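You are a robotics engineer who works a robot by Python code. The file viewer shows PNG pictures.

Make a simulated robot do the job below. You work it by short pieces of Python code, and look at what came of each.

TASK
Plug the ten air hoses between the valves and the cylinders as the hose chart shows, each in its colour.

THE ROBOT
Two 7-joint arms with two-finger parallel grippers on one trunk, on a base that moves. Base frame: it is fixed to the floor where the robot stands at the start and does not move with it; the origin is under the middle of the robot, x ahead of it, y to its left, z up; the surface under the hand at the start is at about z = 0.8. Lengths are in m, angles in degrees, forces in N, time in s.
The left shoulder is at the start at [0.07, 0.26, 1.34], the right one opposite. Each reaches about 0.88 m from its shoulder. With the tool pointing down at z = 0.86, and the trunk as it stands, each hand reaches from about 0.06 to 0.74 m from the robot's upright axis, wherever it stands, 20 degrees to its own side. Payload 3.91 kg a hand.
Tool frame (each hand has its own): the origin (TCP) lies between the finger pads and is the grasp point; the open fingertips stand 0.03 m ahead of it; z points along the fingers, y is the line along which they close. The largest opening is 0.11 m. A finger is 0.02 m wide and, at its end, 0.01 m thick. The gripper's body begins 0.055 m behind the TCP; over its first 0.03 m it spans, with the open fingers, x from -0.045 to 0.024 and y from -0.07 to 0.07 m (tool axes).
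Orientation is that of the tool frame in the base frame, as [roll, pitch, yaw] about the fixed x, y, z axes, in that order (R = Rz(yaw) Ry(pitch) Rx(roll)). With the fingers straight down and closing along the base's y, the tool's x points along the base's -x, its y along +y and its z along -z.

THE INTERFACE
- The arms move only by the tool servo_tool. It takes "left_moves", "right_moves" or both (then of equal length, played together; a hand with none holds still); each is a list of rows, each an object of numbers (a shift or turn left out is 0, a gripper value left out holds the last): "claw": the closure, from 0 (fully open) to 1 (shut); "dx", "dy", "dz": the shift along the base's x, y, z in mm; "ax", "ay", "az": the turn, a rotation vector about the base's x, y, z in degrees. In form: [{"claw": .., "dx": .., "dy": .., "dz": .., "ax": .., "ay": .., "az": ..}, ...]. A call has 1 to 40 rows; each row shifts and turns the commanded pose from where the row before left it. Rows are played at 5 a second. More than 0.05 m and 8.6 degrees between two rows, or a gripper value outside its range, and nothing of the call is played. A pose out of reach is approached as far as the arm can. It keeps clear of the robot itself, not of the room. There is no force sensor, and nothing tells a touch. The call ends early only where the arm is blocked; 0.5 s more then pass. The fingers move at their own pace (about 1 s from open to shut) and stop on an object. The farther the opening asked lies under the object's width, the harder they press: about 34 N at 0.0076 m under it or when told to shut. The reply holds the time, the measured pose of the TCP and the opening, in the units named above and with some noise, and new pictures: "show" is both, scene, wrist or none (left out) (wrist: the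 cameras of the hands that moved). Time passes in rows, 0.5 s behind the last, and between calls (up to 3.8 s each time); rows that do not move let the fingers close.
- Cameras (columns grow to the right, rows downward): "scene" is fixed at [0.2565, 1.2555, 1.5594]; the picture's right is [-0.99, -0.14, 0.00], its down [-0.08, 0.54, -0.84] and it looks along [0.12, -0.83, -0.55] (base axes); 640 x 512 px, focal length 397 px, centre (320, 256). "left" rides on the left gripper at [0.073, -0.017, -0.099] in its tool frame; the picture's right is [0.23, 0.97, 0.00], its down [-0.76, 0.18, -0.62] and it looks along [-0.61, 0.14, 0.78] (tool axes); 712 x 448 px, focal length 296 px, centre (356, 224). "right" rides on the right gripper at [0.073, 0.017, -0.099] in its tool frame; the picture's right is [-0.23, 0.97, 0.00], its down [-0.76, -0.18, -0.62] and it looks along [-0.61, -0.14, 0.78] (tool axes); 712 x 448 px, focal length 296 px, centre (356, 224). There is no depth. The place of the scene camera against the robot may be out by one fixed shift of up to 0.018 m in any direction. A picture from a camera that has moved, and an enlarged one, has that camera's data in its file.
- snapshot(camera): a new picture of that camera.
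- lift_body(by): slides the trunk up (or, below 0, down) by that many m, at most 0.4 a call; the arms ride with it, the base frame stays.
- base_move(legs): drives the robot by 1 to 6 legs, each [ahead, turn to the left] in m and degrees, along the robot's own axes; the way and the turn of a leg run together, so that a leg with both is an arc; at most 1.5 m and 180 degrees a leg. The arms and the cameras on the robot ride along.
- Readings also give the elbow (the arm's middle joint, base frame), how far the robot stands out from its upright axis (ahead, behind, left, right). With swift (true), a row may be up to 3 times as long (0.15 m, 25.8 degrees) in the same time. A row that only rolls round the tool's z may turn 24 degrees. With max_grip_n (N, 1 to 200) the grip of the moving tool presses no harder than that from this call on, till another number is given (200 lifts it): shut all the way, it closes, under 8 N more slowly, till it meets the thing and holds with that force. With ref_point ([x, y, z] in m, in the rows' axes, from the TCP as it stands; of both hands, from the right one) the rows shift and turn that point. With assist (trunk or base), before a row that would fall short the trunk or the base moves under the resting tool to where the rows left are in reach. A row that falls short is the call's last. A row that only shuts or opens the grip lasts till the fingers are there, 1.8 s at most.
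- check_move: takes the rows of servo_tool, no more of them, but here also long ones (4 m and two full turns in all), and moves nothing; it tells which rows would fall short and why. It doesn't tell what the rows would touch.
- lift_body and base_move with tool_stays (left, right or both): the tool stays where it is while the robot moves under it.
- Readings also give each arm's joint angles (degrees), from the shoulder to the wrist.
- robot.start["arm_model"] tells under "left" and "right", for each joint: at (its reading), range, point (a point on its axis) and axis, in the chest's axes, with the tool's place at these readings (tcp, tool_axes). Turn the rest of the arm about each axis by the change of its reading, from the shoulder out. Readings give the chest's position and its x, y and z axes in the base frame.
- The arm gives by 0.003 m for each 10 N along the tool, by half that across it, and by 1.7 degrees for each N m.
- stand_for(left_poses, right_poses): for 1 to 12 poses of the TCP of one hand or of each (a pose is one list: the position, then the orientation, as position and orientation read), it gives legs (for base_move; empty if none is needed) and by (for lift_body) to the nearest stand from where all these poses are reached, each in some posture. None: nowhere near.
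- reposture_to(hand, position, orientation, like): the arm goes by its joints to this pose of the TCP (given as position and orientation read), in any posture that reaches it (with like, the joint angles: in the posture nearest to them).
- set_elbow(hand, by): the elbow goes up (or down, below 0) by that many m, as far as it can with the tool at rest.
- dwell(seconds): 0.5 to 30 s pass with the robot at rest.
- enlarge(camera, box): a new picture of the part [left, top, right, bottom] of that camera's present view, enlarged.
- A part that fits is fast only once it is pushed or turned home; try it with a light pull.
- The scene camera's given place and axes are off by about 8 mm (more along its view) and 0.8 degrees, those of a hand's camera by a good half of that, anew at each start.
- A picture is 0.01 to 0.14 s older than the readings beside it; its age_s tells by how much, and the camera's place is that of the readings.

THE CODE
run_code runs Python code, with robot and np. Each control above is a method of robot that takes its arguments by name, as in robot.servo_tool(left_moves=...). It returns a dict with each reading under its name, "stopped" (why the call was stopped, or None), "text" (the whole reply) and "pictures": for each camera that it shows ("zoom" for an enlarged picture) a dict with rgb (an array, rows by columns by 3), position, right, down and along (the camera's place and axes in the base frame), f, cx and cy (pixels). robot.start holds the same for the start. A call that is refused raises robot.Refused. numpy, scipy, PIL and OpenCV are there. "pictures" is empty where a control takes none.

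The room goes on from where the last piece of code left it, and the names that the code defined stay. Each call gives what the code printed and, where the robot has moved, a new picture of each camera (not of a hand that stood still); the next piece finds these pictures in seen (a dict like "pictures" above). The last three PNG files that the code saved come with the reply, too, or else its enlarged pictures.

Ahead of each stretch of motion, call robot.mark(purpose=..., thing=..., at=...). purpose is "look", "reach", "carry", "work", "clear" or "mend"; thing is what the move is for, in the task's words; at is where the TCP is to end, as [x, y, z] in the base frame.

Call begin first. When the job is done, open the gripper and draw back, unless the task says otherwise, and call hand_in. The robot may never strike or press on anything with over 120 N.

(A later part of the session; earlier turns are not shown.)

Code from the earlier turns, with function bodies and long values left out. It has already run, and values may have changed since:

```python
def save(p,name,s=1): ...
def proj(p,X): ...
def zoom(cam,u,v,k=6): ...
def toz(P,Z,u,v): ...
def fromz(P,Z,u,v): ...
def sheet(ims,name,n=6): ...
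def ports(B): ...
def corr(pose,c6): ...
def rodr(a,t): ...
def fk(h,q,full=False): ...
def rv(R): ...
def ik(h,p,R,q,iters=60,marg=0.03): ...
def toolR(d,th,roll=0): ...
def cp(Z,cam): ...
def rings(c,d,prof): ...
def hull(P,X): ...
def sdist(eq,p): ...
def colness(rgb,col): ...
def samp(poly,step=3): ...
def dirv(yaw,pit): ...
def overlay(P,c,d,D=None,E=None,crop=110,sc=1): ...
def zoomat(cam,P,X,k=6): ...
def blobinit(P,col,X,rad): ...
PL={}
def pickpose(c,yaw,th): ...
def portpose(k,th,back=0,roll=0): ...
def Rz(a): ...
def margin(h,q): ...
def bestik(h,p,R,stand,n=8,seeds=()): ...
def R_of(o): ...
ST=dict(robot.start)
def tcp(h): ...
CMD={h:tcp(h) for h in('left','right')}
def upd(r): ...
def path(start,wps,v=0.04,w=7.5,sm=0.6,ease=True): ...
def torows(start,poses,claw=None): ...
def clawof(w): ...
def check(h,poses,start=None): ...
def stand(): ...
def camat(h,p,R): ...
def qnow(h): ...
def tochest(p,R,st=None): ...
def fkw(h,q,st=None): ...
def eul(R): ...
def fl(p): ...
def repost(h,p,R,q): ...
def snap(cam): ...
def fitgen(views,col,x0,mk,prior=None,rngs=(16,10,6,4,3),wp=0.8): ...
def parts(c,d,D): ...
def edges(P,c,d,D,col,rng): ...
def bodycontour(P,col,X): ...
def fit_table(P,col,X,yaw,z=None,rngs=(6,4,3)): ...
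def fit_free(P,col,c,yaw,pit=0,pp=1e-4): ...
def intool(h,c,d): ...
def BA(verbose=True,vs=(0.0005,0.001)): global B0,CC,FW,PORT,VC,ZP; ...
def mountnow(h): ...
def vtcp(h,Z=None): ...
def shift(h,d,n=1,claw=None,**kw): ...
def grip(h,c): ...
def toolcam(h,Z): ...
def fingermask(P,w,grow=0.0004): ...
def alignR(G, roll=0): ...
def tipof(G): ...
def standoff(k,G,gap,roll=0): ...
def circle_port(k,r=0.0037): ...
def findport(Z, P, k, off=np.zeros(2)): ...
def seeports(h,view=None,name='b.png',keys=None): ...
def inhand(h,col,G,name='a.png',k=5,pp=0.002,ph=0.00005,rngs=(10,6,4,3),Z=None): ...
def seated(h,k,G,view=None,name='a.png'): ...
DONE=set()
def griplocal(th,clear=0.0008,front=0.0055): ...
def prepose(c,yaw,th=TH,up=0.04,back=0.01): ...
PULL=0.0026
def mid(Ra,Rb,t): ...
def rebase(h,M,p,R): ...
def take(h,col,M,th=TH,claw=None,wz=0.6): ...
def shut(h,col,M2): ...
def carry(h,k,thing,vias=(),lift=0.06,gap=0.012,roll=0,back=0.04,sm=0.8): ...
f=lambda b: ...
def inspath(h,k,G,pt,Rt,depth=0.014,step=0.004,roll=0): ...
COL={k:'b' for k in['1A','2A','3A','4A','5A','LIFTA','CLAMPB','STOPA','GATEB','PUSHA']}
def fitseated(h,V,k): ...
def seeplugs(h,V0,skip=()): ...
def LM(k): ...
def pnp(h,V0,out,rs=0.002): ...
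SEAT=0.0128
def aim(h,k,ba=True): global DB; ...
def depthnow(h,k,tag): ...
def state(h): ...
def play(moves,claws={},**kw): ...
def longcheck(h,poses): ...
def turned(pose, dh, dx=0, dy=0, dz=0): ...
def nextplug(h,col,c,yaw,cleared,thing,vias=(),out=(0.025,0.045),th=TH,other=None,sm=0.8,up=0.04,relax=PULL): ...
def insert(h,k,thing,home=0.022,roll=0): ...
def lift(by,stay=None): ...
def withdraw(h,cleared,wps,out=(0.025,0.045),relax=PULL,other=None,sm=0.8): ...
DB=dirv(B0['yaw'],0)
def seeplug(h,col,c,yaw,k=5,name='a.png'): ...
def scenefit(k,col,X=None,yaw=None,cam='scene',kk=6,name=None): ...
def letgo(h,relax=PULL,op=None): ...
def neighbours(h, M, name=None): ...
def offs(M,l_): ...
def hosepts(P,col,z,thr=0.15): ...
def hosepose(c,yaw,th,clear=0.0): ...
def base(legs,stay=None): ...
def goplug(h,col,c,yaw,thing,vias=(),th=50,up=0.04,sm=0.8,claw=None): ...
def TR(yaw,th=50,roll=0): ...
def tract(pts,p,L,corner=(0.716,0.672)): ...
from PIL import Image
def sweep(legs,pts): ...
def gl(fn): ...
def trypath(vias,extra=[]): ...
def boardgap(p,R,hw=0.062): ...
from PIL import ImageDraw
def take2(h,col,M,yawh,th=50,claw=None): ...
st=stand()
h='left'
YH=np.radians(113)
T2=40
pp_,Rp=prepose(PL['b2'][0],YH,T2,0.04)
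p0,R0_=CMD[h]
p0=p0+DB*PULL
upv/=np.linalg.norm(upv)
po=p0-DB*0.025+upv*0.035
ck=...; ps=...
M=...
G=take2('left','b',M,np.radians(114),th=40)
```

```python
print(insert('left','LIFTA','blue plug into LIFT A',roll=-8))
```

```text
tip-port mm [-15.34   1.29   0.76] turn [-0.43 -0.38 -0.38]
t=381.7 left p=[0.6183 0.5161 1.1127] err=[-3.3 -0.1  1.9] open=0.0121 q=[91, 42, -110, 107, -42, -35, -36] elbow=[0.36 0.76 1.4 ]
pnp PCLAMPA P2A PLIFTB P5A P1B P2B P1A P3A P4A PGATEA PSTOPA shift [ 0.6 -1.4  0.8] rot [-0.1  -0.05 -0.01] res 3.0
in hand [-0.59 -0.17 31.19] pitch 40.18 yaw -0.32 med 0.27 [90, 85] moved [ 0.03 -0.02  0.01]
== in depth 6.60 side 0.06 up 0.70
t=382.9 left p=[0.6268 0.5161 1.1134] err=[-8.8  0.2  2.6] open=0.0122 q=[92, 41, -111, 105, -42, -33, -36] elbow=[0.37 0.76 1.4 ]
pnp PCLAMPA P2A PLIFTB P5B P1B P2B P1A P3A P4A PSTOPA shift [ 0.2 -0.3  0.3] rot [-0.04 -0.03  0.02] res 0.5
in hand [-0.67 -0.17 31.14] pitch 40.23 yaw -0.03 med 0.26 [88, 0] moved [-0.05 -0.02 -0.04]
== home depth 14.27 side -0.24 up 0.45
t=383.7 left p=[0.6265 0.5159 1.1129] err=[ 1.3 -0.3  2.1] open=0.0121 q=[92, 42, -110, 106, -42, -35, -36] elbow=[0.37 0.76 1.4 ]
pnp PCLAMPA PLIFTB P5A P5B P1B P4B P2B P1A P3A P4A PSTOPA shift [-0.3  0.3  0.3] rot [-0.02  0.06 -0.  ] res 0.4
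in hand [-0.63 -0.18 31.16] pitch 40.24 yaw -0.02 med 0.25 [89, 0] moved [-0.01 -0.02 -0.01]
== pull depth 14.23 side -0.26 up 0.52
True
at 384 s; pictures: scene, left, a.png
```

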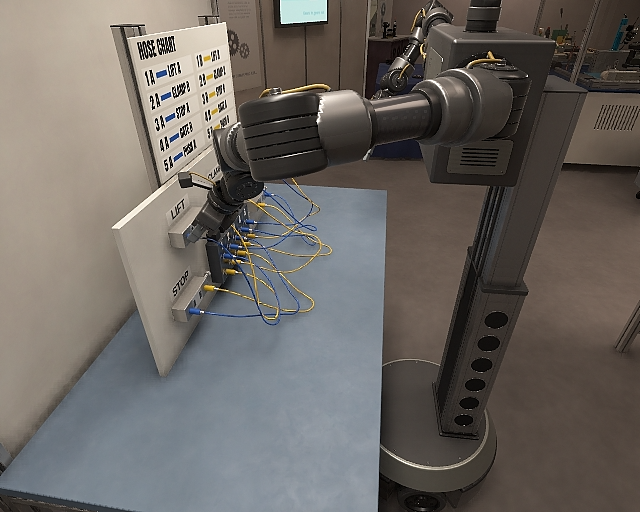

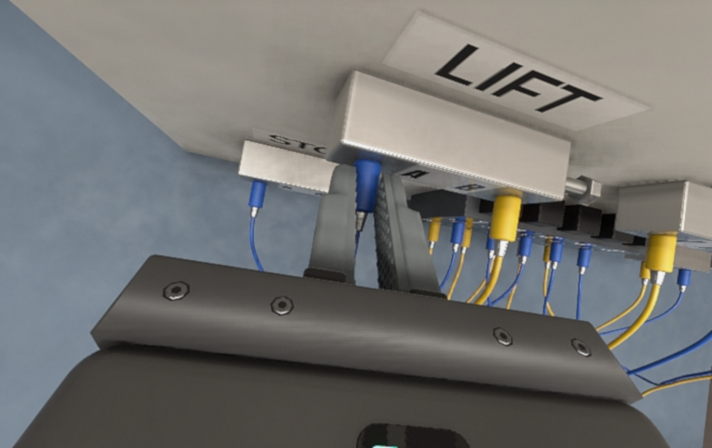

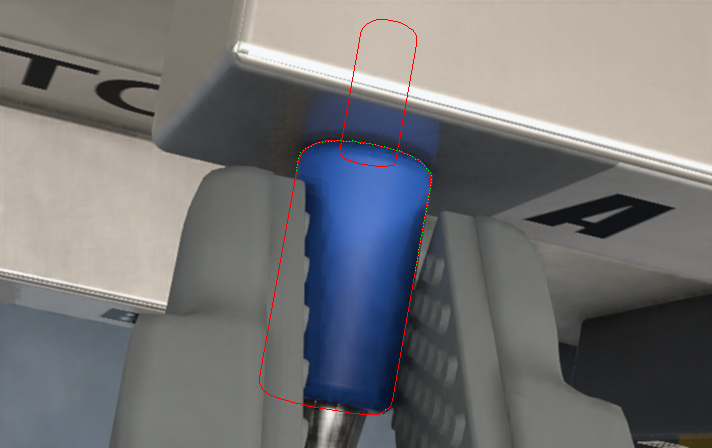

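```python
for end,Re in(((0.37,0.66,1.13),TR(-22,52)),((0.40,0.66,1.13),TR(-20,48)),((0.42,0.66,1.13),TR(-15,45))):
    ok=withdraw('left','blue plug in LIFT A, the last one',[((0.51,0.57,1.16),0.4),(end,Re)],out=(0.025,0.04))
    if ok or ST['left_opening']>0.02: break
print(ok,len(DONE))
```

```text
12 every row is in reach
t=387.4 left p=[0.3683 0.6598 1.1314] err=[-1.7 -0.2  1.4] open=0.0306 q=[78, 99, -116, 142, -4, -27, -105] elbow=[0.03 0.9  1.39]
True 20
at 387 s; pictures: scene, left
```

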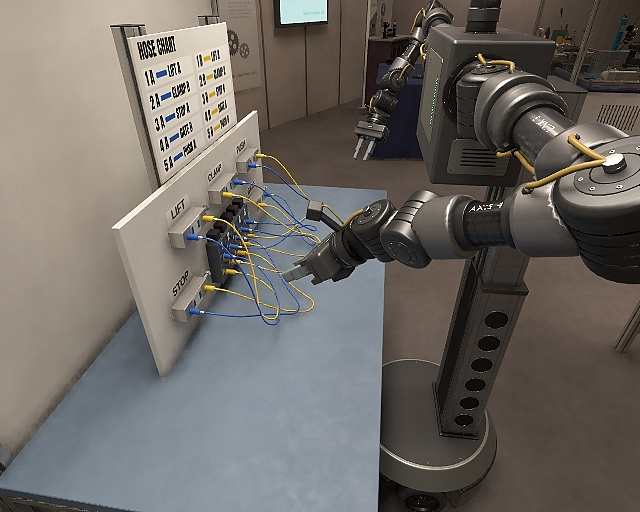

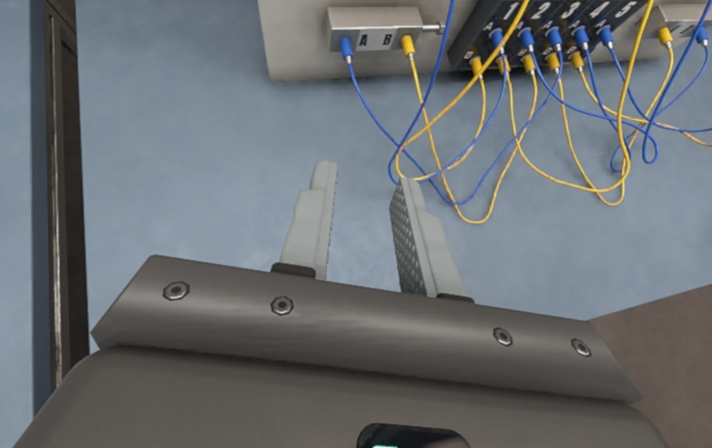

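```python
Vs=cp(snap('scene'),'scene');Vl=cp(snap('left'),'left')
tiles=[]
order=['1A','LIFTA','2A','CLAMPB','3A','STOPA','4A','GATEB','5A','PUSHA','1B','LIFTB','2B','CLAMPA','3B','STOPB','4B','GATEA','5B','PUSHB']
for k in order:
    o=[]
    for cam,V_ in(('scene',Vs),('left',Vl)):
        try: r_=fitseated(cam,V_,k)
        except Exception as ex: r_=None
        o.append(None if r_ is None else round(float((r_[2]-(PORT[k]-DB*SEAT))@DB*1000),1))
    print(k,COL[k],'axial offset from seated, mm (scene, left):',o)
    c=PORT[k]-DB*0.008;Z=zoomat('scene',Vs,c,6);P=cp(Z,'scene');u=proj(P,c);s_=0.035*P['f']/((c-P['position'])@P['along'])
    t=Image.fromarray(Z['rgb']).crop((int(u[0]-s_),int(u[1]-s_*0.7),int(u[0]+s_),int(u[1]+s_*0.7))).resize((300,210),Image.LANCZOS);ImageDraw.Draw(t).text((4,4),k,fill='red');tiles.append(t)
im=Image.new('RGB',(1200,1050))
for i,t in enumerate(tiles): im.paste(t,((i%4)*300,(i//4)*210))
im.save('a.png')
save(zoom('scene',252,235,2.7),'b.png',2)
save(zoom('left',520,112,1.9),'c.png',1.8)
```

```text
1A b axial offset from seated, mm (scene, left): [0.1, -0.2]
LIFTA b axial offset from seated, mm (scene, left): [0.1, None]
2A b axial offset from seated, mm (scene, left): [-0.0, -0.3]
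CLAMPB b axial offset from seated, mm (scene, left): [-0.1, None]
3A b axial offset from seated, mm (scene, left): [None, -0.1]
STOPA b axial offset from seated, mm (scene, left): [0.1, -0.3]
4A b axial offset from seated, mm (scene, left): [-0.1, -0.2]
GATEB b axial offset from seated, mm (scene, left): [None, None]
5A b axial offset from seated, mm (scene, left): [-0.2, 0.2]
PUSHA b axial offset from seated, mm (scene, left): [-0.2, None]
1B y axial offset from seated, mm (scene, left): [0.0, -0.1]
LIFTB y axial offset from seated, mm (scene, left): [0.1, None]
2B y axial offset from seated, mm (scene, left): [None, -0.9]
CLAMPA y axial offset from seated, mm (scene, left): [0.1, None]
3B y axial offset from seated, mm (scene, left): [-0.1, 0.5]
STOPB y axial offset from seated, mm (scene, left): [0.1, 0.4]
4B y axial offset from seated, mm (scene, left): [None, 0.3]
GATEA y axial offset from seated, mm (scene, left): [None, 0.2]
5B y axial offset from seated, mm (scene, left): [None, 0.1]
PUSHB y axial offset from seated, mm (scene, left): [None, None]
at 387 s; pictures: a.png, b.png, c.png
```

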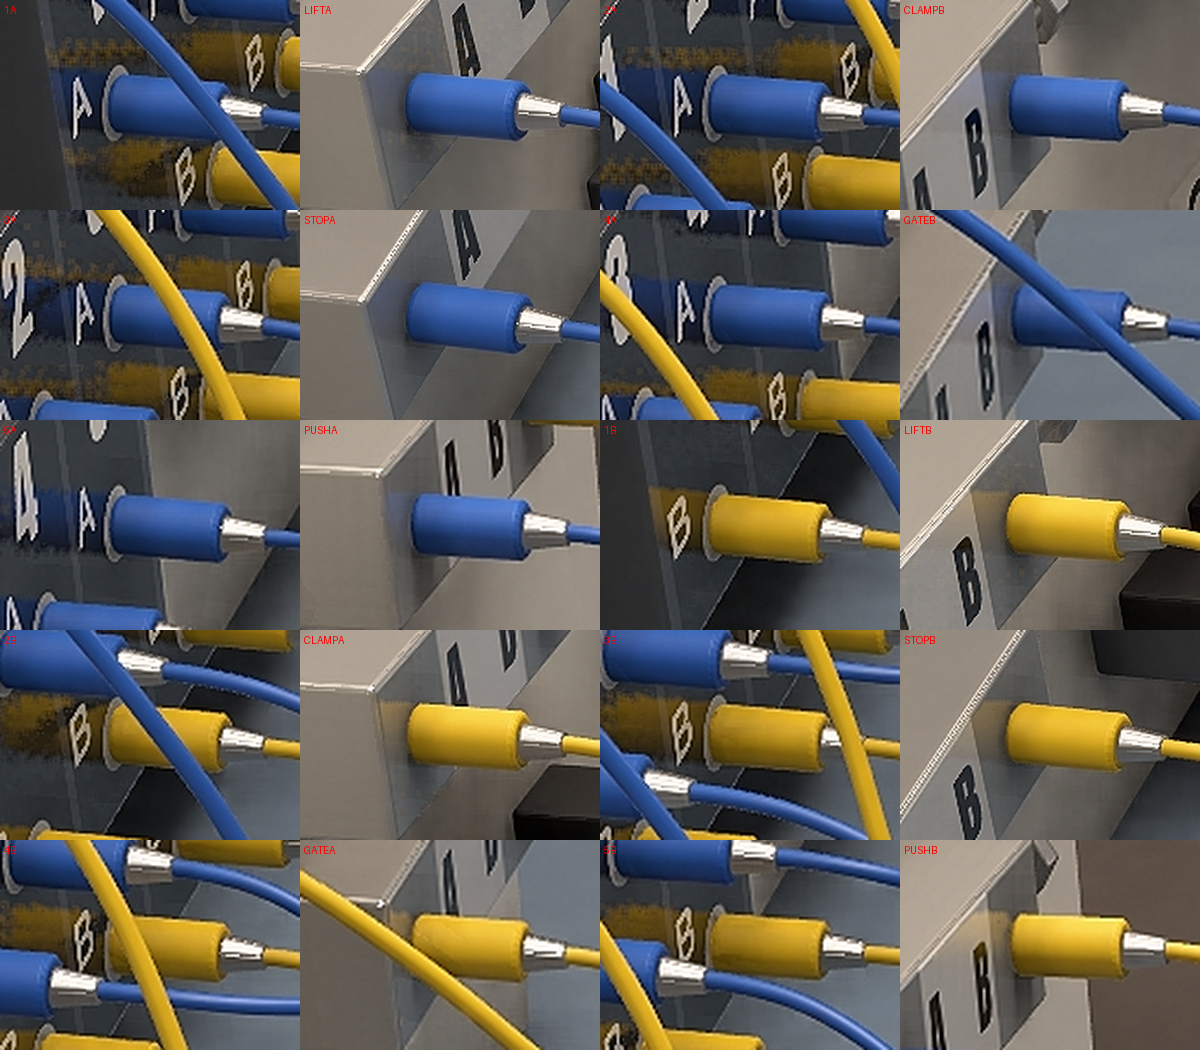

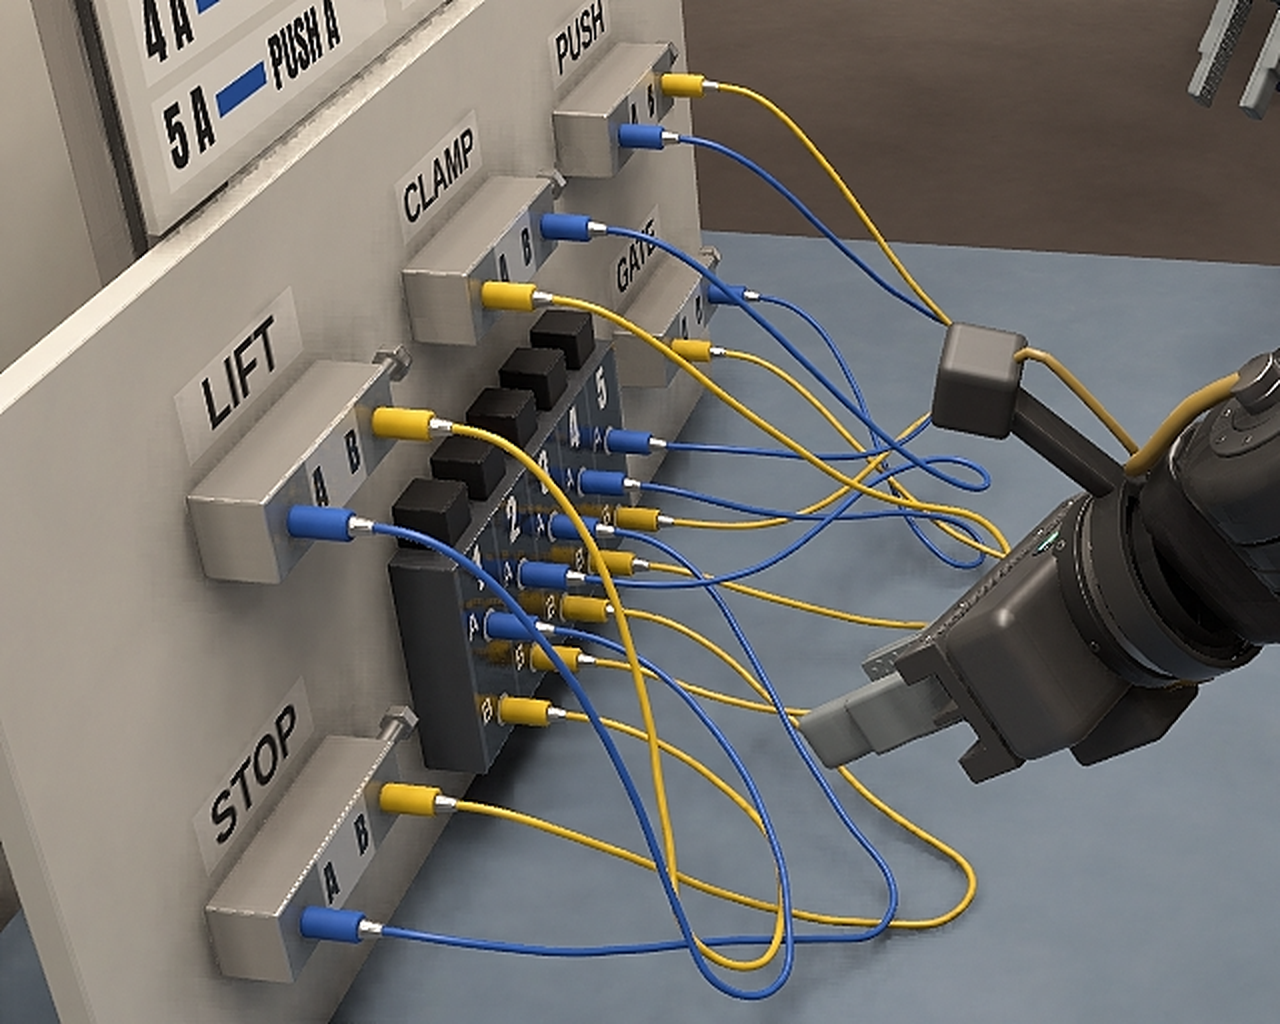

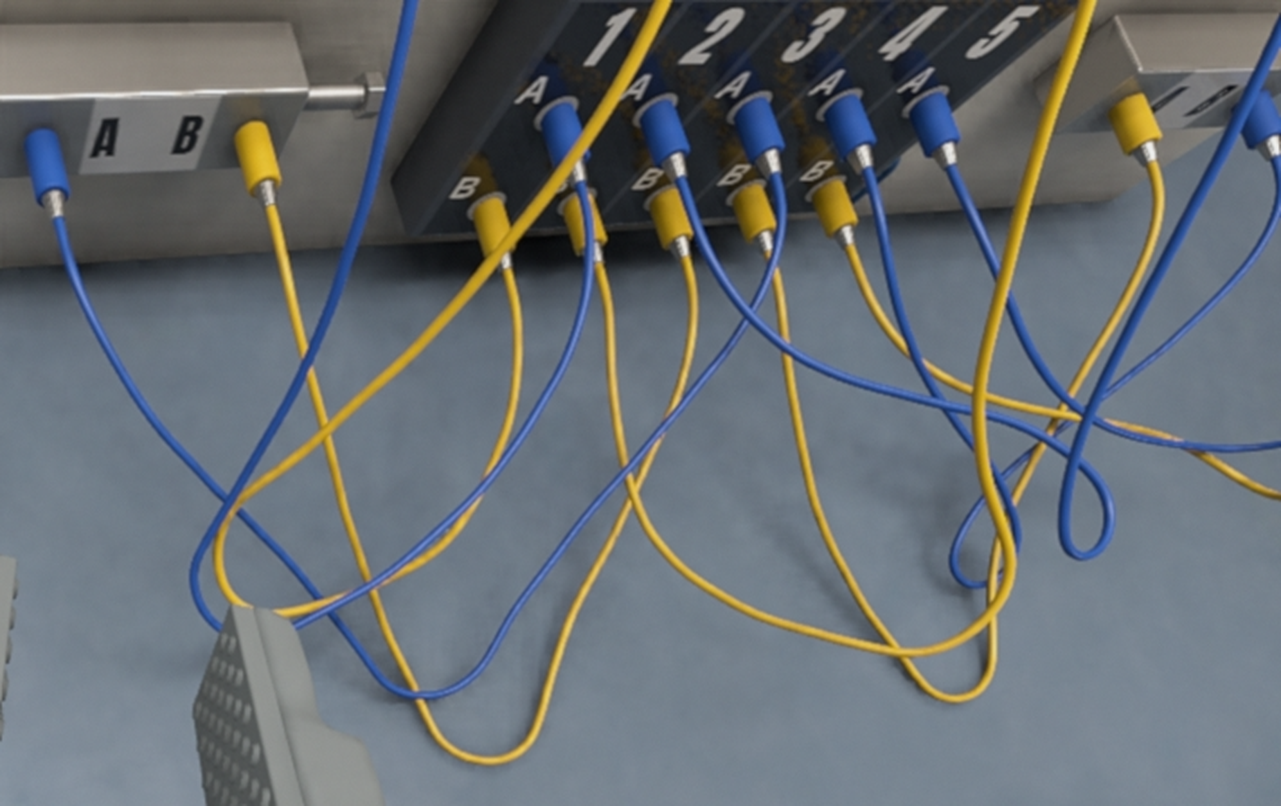

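Request:
hand_in()

```text
Handed in.
```

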